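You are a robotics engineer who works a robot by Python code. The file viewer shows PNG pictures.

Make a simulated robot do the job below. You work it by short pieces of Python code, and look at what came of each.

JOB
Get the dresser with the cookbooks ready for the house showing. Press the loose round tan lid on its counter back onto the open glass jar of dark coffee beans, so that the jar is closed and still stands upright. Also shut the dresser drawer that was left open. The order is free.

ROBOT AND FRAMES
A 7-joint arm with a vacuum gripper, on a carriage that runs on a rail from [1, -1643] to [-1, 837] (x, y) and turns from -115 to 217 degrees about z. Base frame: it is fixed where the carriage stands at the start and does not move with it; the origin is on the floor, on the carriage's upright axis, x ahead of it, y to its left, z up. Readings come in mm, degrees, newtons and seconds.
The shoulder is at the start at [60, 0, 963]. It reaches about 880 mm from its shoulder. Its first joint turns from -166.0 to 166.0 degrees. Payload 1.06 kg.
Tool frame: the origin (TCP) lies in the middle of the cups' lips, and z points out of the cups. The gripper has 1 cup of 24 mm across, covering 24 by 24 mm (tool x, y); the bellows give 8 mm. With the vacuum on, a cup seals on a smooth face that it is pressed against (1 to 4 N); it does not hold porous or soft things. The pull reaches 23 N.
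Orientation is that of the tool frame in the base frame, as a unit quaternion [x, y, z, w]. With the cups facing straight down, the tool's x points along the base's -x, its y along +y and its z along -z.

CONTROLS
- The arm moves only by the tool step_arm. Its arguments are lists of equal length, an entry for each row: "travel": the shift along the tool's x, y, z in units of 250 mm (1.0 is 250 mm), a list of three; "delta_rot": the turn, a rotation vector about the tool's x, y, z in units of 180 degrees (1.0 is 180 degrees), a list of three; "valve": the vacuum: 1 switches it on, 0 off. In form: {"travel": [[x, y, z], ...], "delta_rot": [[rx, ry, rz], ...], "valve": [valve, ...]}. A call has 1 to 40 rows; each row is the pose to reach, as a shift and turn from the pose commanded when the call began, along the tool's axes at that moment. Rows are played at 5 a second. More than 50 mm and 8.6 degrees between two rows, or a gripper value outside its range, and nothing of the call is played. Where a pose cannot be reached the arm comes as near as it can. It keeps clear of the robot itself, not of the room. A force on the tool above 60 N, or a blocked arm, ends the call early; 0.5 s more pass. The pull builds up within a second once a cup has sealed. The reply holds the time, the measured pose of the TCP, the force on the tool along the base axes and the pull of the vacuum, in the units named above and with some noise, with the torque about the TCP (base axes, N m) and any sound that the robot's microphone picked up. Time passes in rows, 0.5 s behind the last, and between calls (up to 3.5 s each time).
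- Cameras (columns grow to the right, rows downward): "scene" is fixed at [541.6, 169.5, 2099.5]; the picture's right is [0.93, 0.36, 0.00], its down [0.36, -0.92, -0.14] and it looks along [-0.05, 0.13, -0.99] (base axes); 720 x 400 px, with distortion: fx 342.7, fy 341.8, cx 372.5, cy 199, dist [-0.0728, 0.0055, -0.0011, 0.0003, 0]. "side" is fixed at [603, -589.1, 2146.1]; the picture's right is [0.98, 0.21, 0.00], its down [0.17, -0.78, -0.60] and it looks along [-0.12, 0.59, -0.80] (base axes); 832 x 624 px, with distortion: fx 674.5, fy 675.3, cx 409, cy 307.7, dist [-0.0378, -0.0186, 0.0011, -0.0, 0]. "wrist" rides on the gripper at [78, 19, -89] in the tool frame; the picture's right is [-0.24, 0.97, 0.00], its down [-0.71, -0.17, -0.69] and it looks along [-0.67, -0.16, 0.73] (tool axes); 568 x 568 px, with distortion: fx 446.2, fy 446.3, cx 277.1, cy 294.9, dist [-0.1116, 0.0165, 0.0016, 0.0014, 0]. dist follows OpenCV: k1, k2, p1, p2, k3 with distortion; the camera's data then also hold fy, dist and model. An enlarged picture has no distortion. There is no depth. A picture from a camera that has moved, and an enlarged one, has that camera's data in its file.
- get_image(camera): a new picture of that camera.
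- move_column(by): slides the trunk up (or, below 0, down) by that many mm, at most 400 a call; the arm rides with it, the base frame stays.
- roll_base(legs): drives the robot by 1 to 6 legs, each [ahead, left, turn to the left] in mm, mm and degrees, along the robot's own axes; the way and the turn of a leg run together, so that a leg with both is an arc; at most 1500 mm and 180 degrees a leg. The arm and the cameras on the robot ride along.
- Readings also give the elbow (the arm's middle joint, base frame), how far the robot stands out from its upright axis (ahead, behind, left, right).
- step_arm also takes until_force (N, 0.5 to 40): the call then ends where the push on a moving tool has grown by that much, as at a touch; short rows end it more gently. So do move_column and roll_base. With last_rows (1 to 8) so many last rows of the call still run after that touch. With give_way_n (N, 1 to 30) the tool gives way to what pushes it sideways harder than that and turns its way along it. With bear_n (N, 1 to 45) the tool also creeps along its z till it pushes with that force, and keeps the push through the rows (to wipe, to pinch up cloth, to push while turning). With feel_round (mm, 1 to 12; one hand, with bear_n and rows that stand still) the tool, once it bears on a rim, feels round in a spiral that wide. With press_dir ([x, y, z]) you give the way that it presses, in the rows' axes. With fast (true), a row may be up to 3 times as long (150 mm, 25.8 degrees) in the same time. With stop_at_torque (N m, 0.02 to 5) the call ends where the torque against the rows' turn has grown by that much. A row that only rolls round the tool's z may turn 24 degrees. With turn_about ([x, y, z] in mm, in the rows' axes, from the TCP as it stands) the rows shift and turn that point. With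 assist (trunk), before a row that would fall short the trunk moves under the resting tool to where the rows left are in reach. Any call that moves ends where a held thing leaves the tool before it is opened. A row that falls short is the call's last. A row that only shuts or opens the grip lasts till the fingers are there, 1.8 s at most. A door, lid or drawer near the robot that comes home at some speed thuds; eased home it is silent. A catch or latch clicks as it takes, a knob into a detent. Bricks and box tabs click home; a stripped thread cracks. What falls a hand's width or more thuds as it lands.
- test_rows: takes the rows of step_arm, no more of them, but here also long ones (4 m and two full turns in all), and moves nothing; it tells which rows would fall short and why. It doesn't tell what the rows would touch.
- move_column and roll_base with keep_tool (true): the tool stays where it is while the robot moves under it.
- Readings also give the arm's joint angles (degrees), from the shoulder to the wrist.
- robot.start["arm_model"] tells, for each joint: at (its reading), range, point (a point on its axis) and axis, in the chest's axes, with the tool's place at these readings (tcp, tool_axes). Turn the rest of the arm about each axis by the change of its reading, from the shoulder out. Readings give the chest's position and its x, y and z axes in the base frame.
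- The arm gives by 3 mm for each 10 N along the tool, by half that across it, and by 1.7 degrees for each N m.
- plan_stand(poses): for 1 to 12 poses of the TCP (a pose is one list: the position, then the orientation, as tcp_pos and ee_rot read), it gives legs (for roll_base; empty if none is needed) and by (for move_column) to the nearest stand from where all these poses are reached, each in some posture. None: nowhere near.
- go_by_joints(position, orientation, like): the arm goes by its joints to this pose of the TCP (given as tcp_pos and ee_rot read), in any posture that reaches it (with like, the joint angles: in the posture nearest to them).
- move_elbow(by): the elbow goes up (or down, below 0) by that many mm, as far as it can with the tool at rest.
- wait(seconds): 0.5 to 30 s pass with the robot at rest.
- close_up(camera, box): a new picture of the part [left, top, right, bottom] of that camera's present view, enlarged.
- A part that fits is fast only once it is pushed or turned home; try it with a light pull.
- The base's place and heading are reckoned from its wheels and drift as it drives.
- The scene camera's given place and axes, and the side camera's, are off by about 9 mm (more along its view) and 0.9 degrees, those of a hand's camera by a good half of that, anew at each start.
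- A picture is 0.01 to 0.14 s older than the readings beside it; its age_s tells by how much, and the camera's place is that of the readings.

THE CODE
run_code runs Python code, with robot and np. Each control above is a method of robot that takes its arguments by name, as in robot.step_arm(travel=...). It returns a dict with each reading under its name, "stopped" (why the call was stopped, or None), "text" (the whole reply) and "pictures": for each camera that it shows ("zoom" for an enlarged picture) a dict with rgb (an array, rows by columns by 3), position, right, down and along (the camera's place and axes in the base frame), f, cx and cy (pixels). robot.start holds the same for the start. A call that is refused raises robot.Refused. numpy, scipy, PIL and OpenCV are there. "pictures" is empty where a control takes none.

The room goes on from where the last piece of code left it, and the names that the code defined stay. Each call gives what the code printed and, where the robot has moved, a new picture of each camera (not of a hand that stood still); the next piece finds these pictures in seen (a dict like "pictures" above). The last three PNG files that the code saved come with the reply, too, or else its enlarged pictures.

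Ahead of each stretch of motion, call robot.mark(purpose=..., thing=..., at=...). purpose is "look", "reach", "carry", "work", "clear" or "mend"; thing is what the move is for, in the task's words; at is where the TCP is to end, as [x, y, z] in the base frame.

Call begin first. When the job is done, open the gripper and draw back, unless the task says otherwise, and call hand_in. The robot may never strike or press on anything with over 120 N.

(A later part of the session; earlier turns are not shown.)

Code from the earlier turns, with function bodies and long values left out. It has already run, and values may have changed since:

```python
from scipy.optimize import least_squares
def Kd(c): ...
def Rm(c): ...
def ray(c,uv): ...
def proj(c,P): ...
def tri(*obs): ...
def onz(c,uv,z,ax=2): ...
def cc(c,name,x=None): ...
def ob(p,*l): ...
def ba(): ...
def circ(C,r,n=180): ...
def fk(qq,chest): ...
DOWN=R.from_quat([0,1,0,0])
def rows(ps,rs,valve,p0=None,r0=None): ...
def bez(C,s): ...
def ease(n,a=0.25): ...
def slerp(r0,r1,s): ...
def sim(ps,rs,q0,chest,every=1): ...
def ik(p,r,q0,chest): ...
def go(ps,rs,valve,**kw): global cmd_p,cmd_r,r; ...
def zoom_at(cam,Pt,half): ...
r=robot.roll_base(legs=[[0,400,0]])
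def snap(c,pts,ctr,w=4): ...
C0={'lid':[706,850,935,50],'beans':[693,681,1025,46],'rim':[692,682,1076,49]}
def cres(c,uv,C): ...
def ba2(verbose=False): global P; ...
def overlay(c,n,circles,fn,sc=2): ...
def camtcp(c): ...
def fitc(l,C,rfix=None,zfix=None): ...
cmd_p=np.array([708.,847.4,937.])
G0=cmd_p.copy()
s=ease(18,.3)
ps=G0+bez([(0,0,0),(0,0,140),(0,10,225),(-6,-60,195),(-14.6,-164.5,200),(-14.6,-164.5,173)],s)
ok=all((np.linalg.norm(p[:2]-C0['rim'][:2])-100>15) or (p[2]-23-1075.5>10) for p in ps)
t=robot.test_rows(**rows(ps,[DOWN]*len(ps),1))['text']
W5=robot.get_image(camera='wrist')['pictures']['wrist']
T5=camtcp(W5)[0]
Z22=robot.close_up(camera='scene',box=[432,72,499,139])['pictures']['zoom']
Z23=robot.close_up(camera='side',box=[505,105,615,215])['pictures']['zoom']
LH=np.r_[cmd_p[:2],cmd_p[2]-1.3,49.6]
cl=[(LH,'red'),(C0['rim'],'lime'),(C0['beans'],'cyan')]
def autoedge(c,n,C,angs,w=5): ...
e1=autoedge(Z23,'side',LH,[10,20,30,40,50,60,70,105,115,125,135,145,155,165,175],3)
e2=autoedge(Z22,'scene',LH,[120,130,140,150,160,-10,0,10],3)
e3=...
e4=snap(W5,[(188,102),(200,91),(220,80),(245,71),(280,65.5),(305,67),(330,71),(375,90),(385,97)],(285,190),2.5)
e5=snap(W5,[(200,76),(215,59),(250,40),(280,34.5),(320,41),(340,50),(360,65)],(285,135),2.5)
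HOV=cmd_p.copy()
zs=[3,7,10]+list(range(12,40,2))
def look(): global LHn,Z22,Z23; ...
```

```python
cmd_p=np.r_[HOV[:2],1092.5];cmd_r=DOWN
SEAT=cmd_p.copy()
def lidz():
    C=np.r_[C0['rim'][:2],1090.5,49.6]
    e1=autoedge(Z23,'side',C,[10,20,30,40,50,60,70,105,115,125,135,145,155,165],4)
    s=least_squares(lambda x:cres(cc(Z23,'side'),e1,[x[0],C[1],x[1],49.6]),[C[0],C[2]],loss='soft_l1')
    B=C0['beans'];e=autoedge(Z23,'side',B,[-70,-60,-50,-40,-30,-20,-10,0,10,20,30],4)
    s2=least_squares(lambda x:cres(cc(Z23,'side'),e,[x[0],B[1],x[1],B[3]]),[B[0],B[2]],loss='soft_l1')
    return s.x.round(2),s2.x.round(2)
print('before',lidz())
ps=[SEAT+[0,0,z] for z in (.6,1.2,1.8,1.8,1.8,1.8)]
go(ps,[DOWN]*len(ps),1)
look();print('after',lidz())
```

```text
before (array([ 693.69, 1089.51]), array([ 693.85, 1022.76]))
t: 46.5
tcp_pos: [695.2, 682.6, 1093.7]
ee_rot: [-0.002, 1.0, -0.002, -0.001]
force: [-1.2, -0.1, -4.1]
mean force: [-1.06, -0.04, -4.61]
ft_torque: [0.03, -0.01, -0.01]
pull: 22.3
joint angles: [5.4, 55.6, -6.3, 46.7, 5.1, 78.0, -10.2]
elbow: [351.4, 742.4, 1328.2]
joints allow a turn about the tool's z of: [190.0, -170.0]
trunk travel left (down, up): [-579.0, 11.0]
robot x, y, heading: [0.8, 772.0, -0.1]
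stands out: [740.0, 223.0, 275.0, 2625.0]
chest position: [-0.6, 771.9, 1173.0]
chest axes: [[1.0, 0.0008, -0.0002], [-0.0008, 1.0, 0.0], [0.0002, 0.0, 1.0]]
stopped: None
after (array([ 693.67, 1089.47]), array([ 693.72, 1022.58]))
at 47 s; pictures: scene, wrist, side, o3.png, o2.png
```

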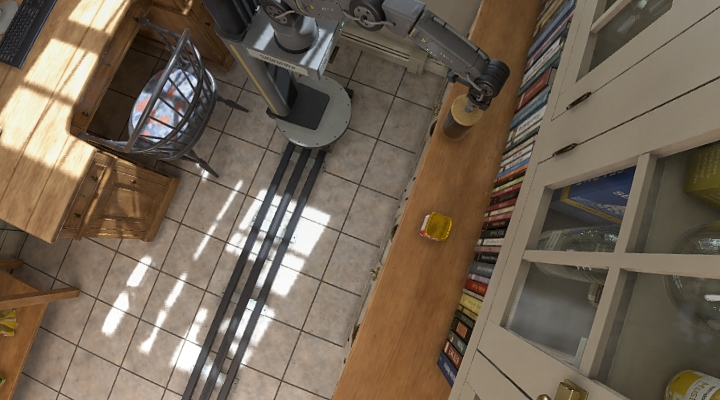

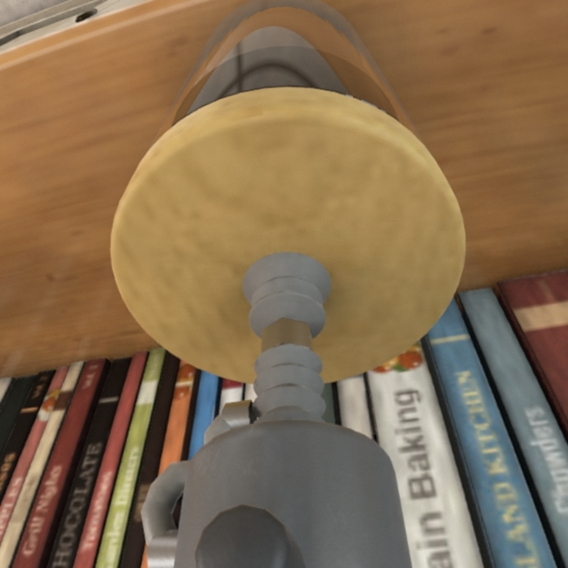

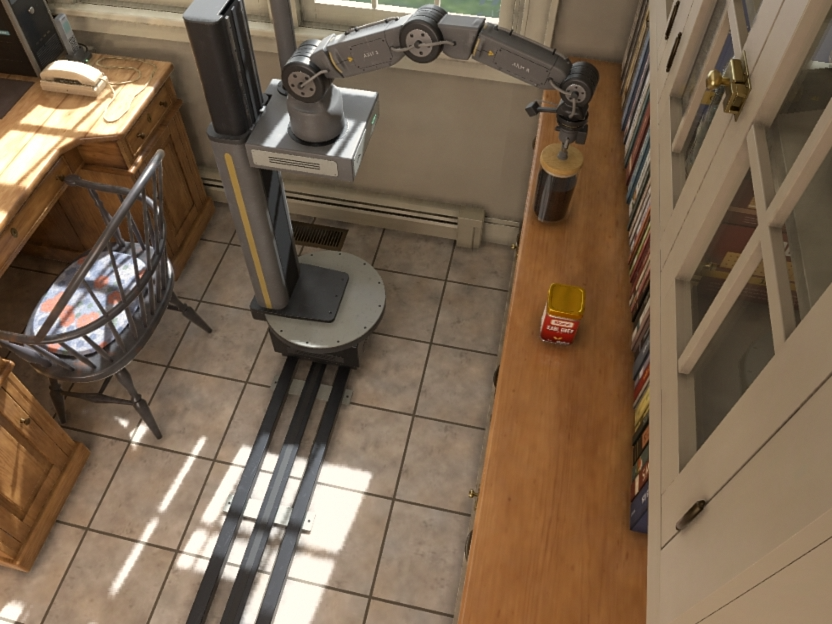

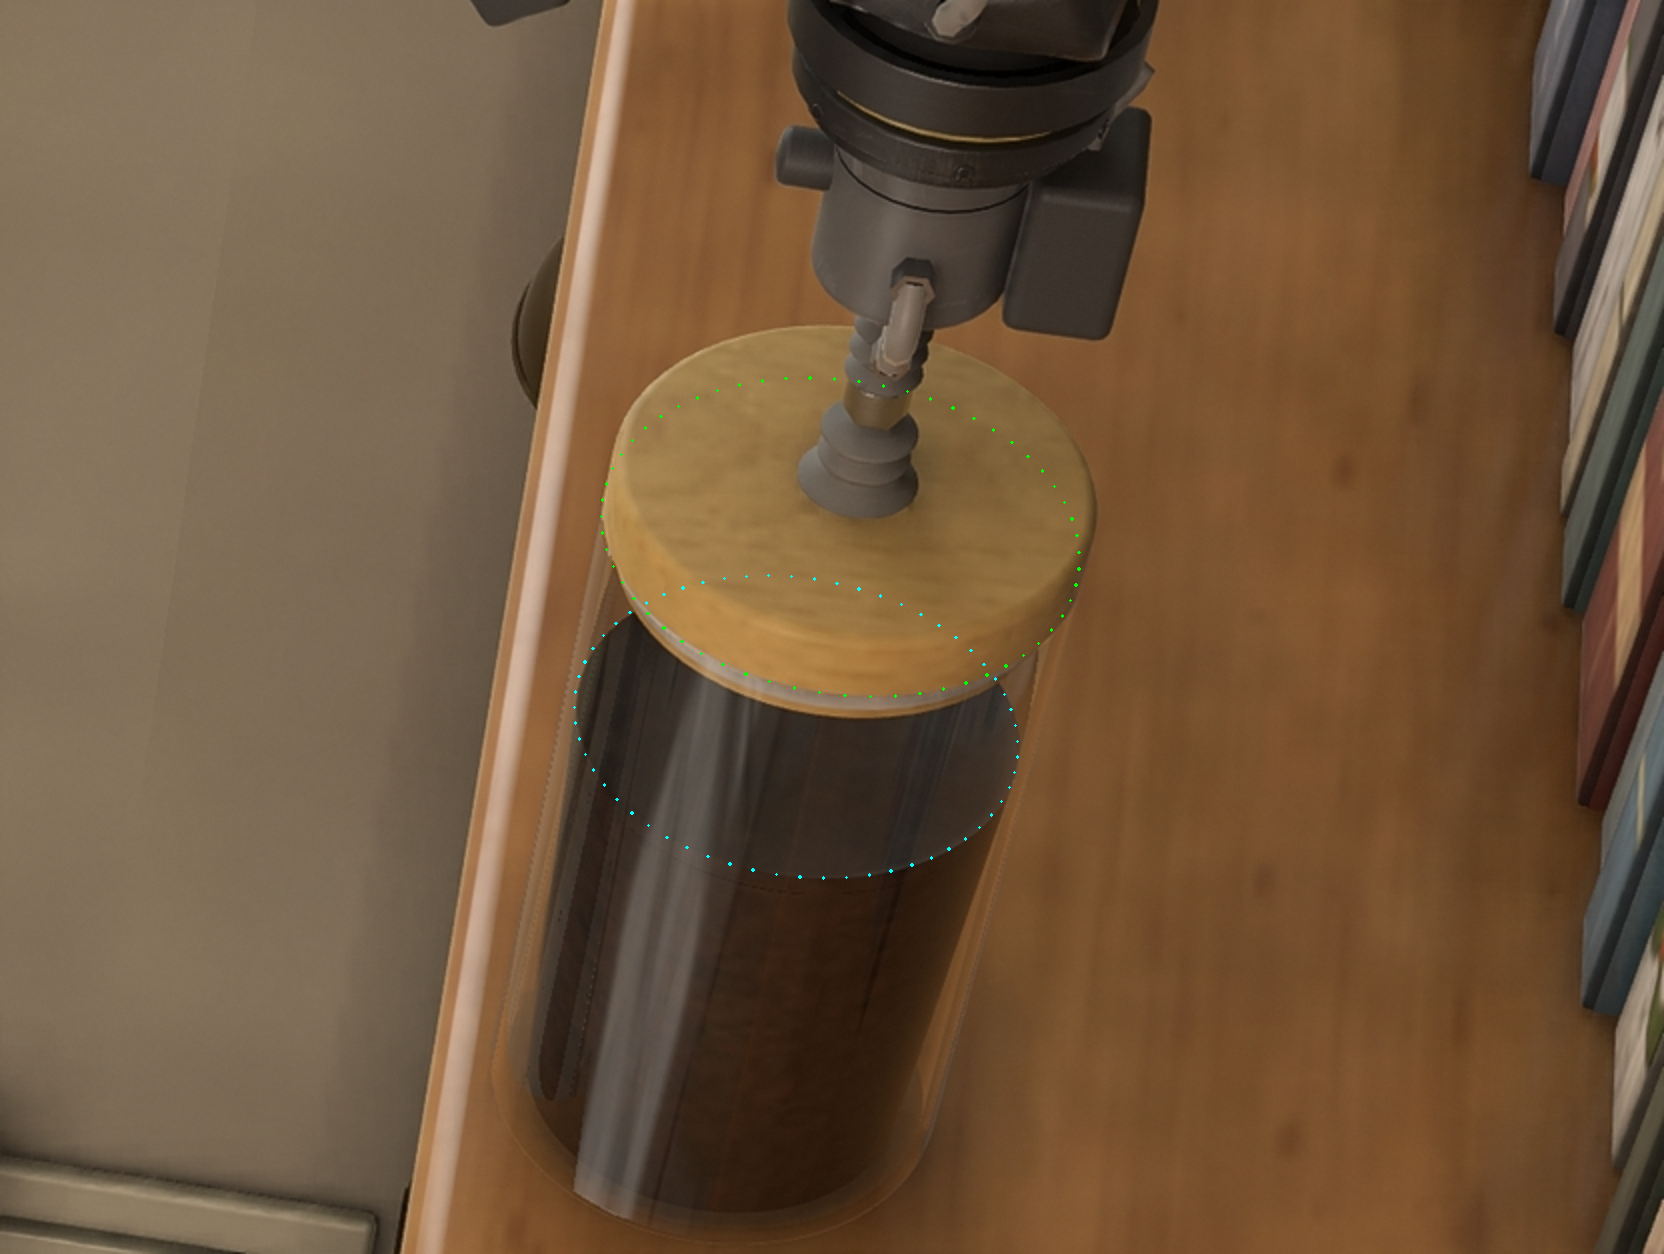

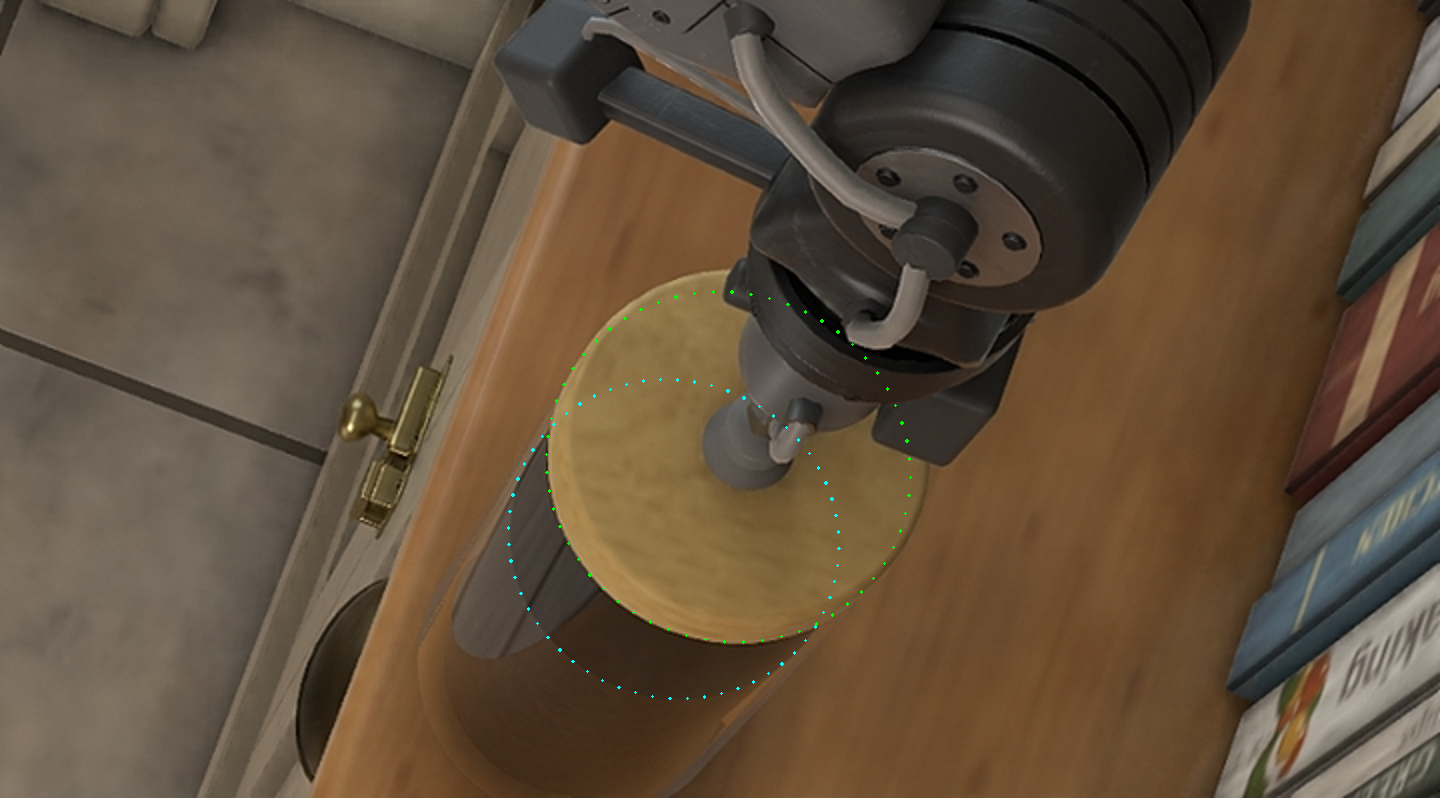

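```python
END=np.array([540,720,1180.])
robot.mark(purpose='clear',thing='closed glass jar',at=END.tolist())
go([cmd_p.copy()],[DOWN],0)
assert r['pull']<1.5
s=ease(11,.4)
ps=bez([cmd_p,cmd_p+[0,0,55],(640,695,1175),END],s)
t=robot.test_rows(**rows(ps,[DOWN]*len(ps),0))['text'];print(t)
assert 'every row is in reach' in t
go(ps,[DOWN]*len(ps),0)
Z23=robot.close_up(camera='side',box=[505,115,615,225])['pictures']['zoom'];print(lidz())
Z24=robot.close_up(camera='side',box=[380,340,620,610])['pictures']['zoom']
Z25=robot.close_up(camera='scene',box=[300,180,480,380])['pictures']['zoom']
```

```text
t: 47.5
tcp_pos: [695.6, 683.2, 1096.4]
ee_rot: [-0.002, 1.0, -0.002, -0.001]
force: [-0.4, 0.3, 0.0]
mean force: [-0.53, 0.18, -1.39]
ft_torque: [0.01, 0.02, -0.02]
pull: 0.0
joint angles: [5.4, 55.6, -6.3, 46.4, 5.1, 78.2, -10.2]
elbow: [351.4, 742.4, 1328.2]
joints allow a turn about the tool's z of: [190.0, -170.0]
trunk travel left (down, up): [-579.0, 11.0]
robot x, y, heading: [0.8, 772.0, -0.1]
stands out: [740.0, 223.0, 275.0, 2625.0]
chest position: [-0.7, 771.9, 1173.1]
chest axes: [[1.0, 0.0008, 0.0], [-0.0008, 1.0, 0.0], [0.0, 0.0, 1.0]]
stopped: None
every row is in reach
t: 50.1
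tcp_pos: [541.9, 720.3, 1180.8]
ee_rot: [-0.002, 1.0, -0.002, -0.001]
force: [0.0, -0.2, -0.2]
ft_torque: [0.01, 0.0, 0.03]
pull: 0.1
joint angles: [0.7, 20.0, -6.9, 91.4, 2.3, 68.7, -8.2]
elbow: [207.6, 765.9, 1469.2]
joints allow a turn about the tool's z of: [190.0, -170.0]
trunk travel left (down, up): [-579.0, 11.0]
robot x, y, heading: [0.7, 772.0, -0.1]
stands out: [586.0, 223.0, 275.0, 2625.0]
chest position: [-0.8, 772.0, 1173.0]
chest axes: [[1.0, 0.0008, 0.0], [-0.0008, 1.0, 0.0], [0.0, 0.0, 1.0]]
stopped: None
(array([ 693.41, 1089.4 ]), array([ 693.63, 1022.51]))
at 50 s; pictures: scene, wrist, side, 083_zoom.png, 084_zoom.png, 085_zoom.png
```

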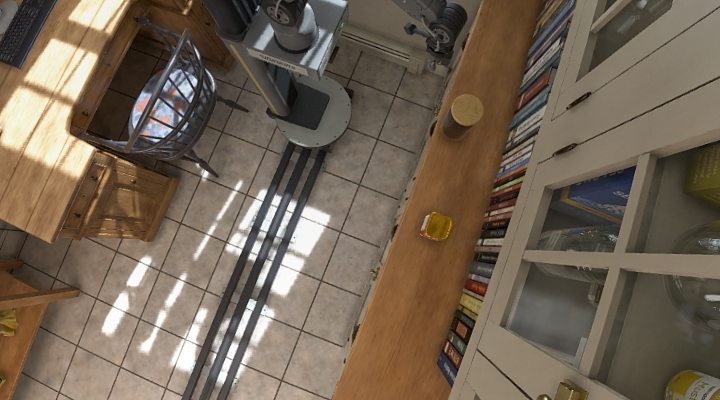

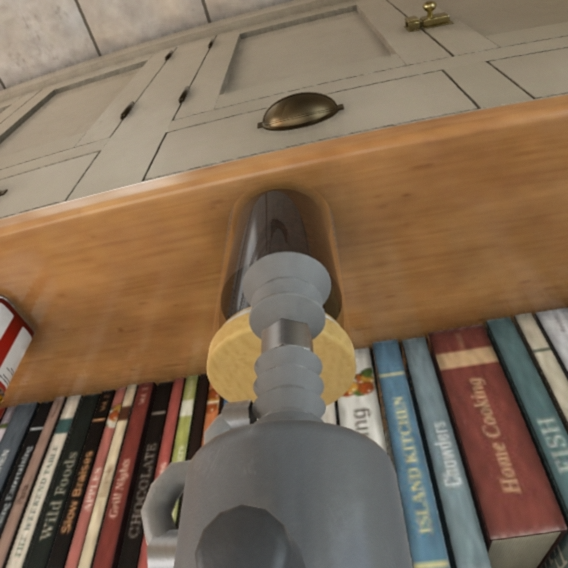

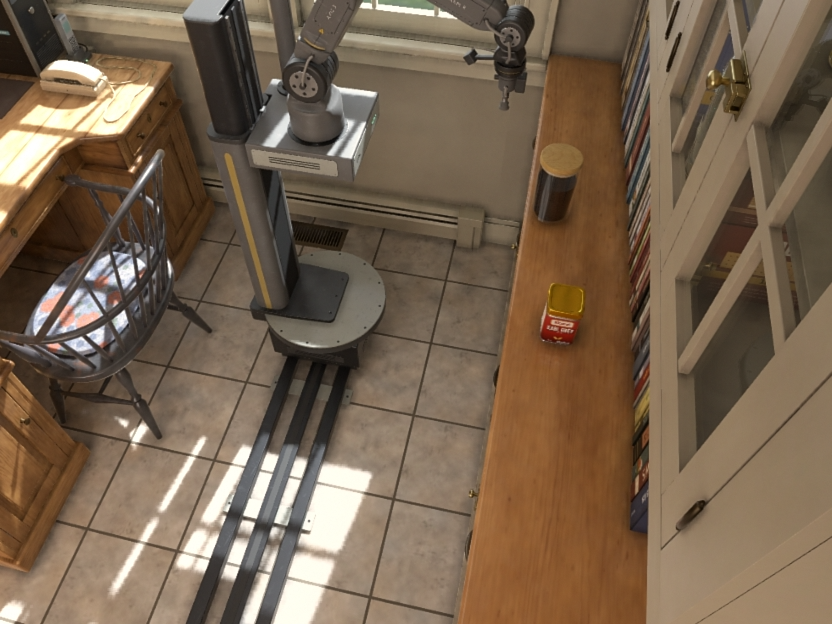

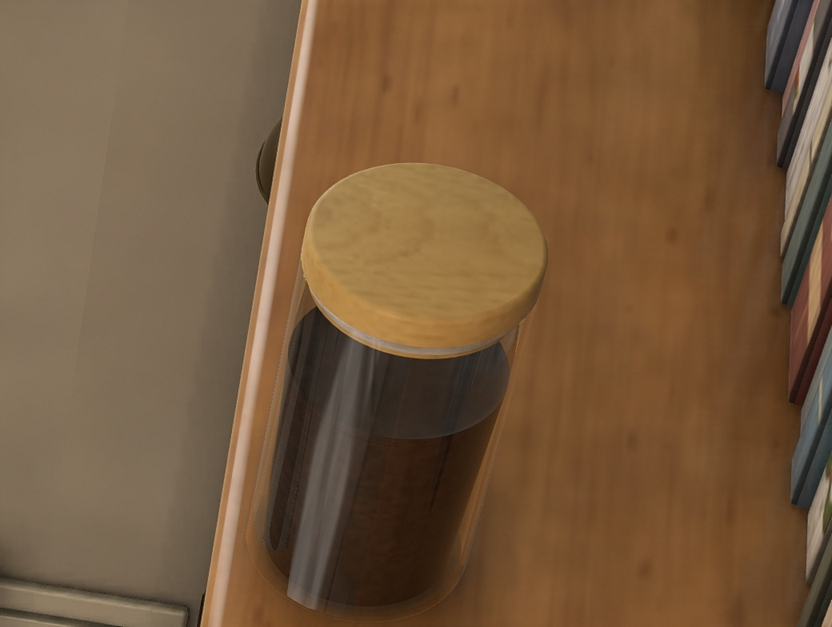

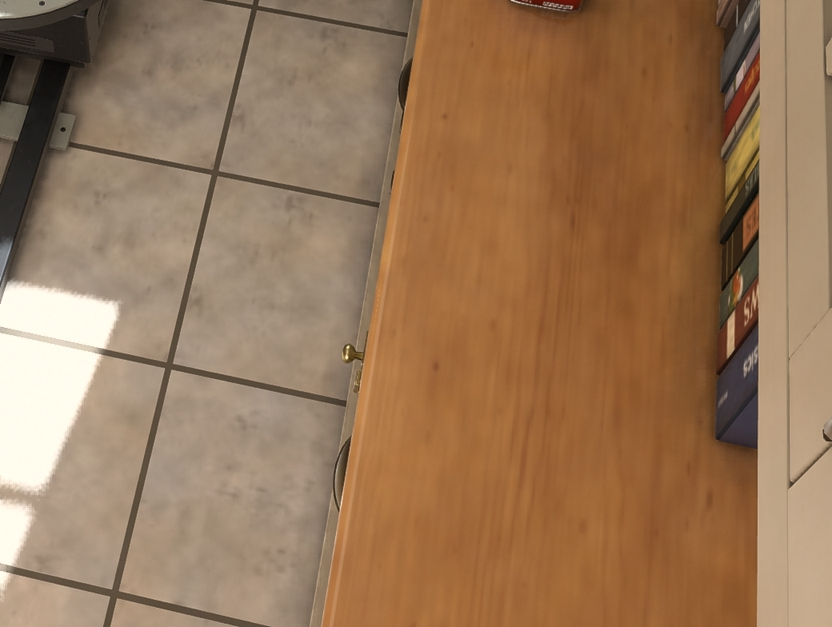

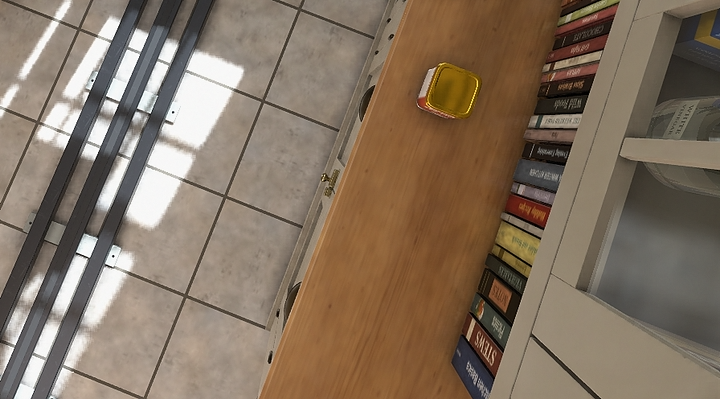

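Request:
hand_in()

```text
Handed in.
```

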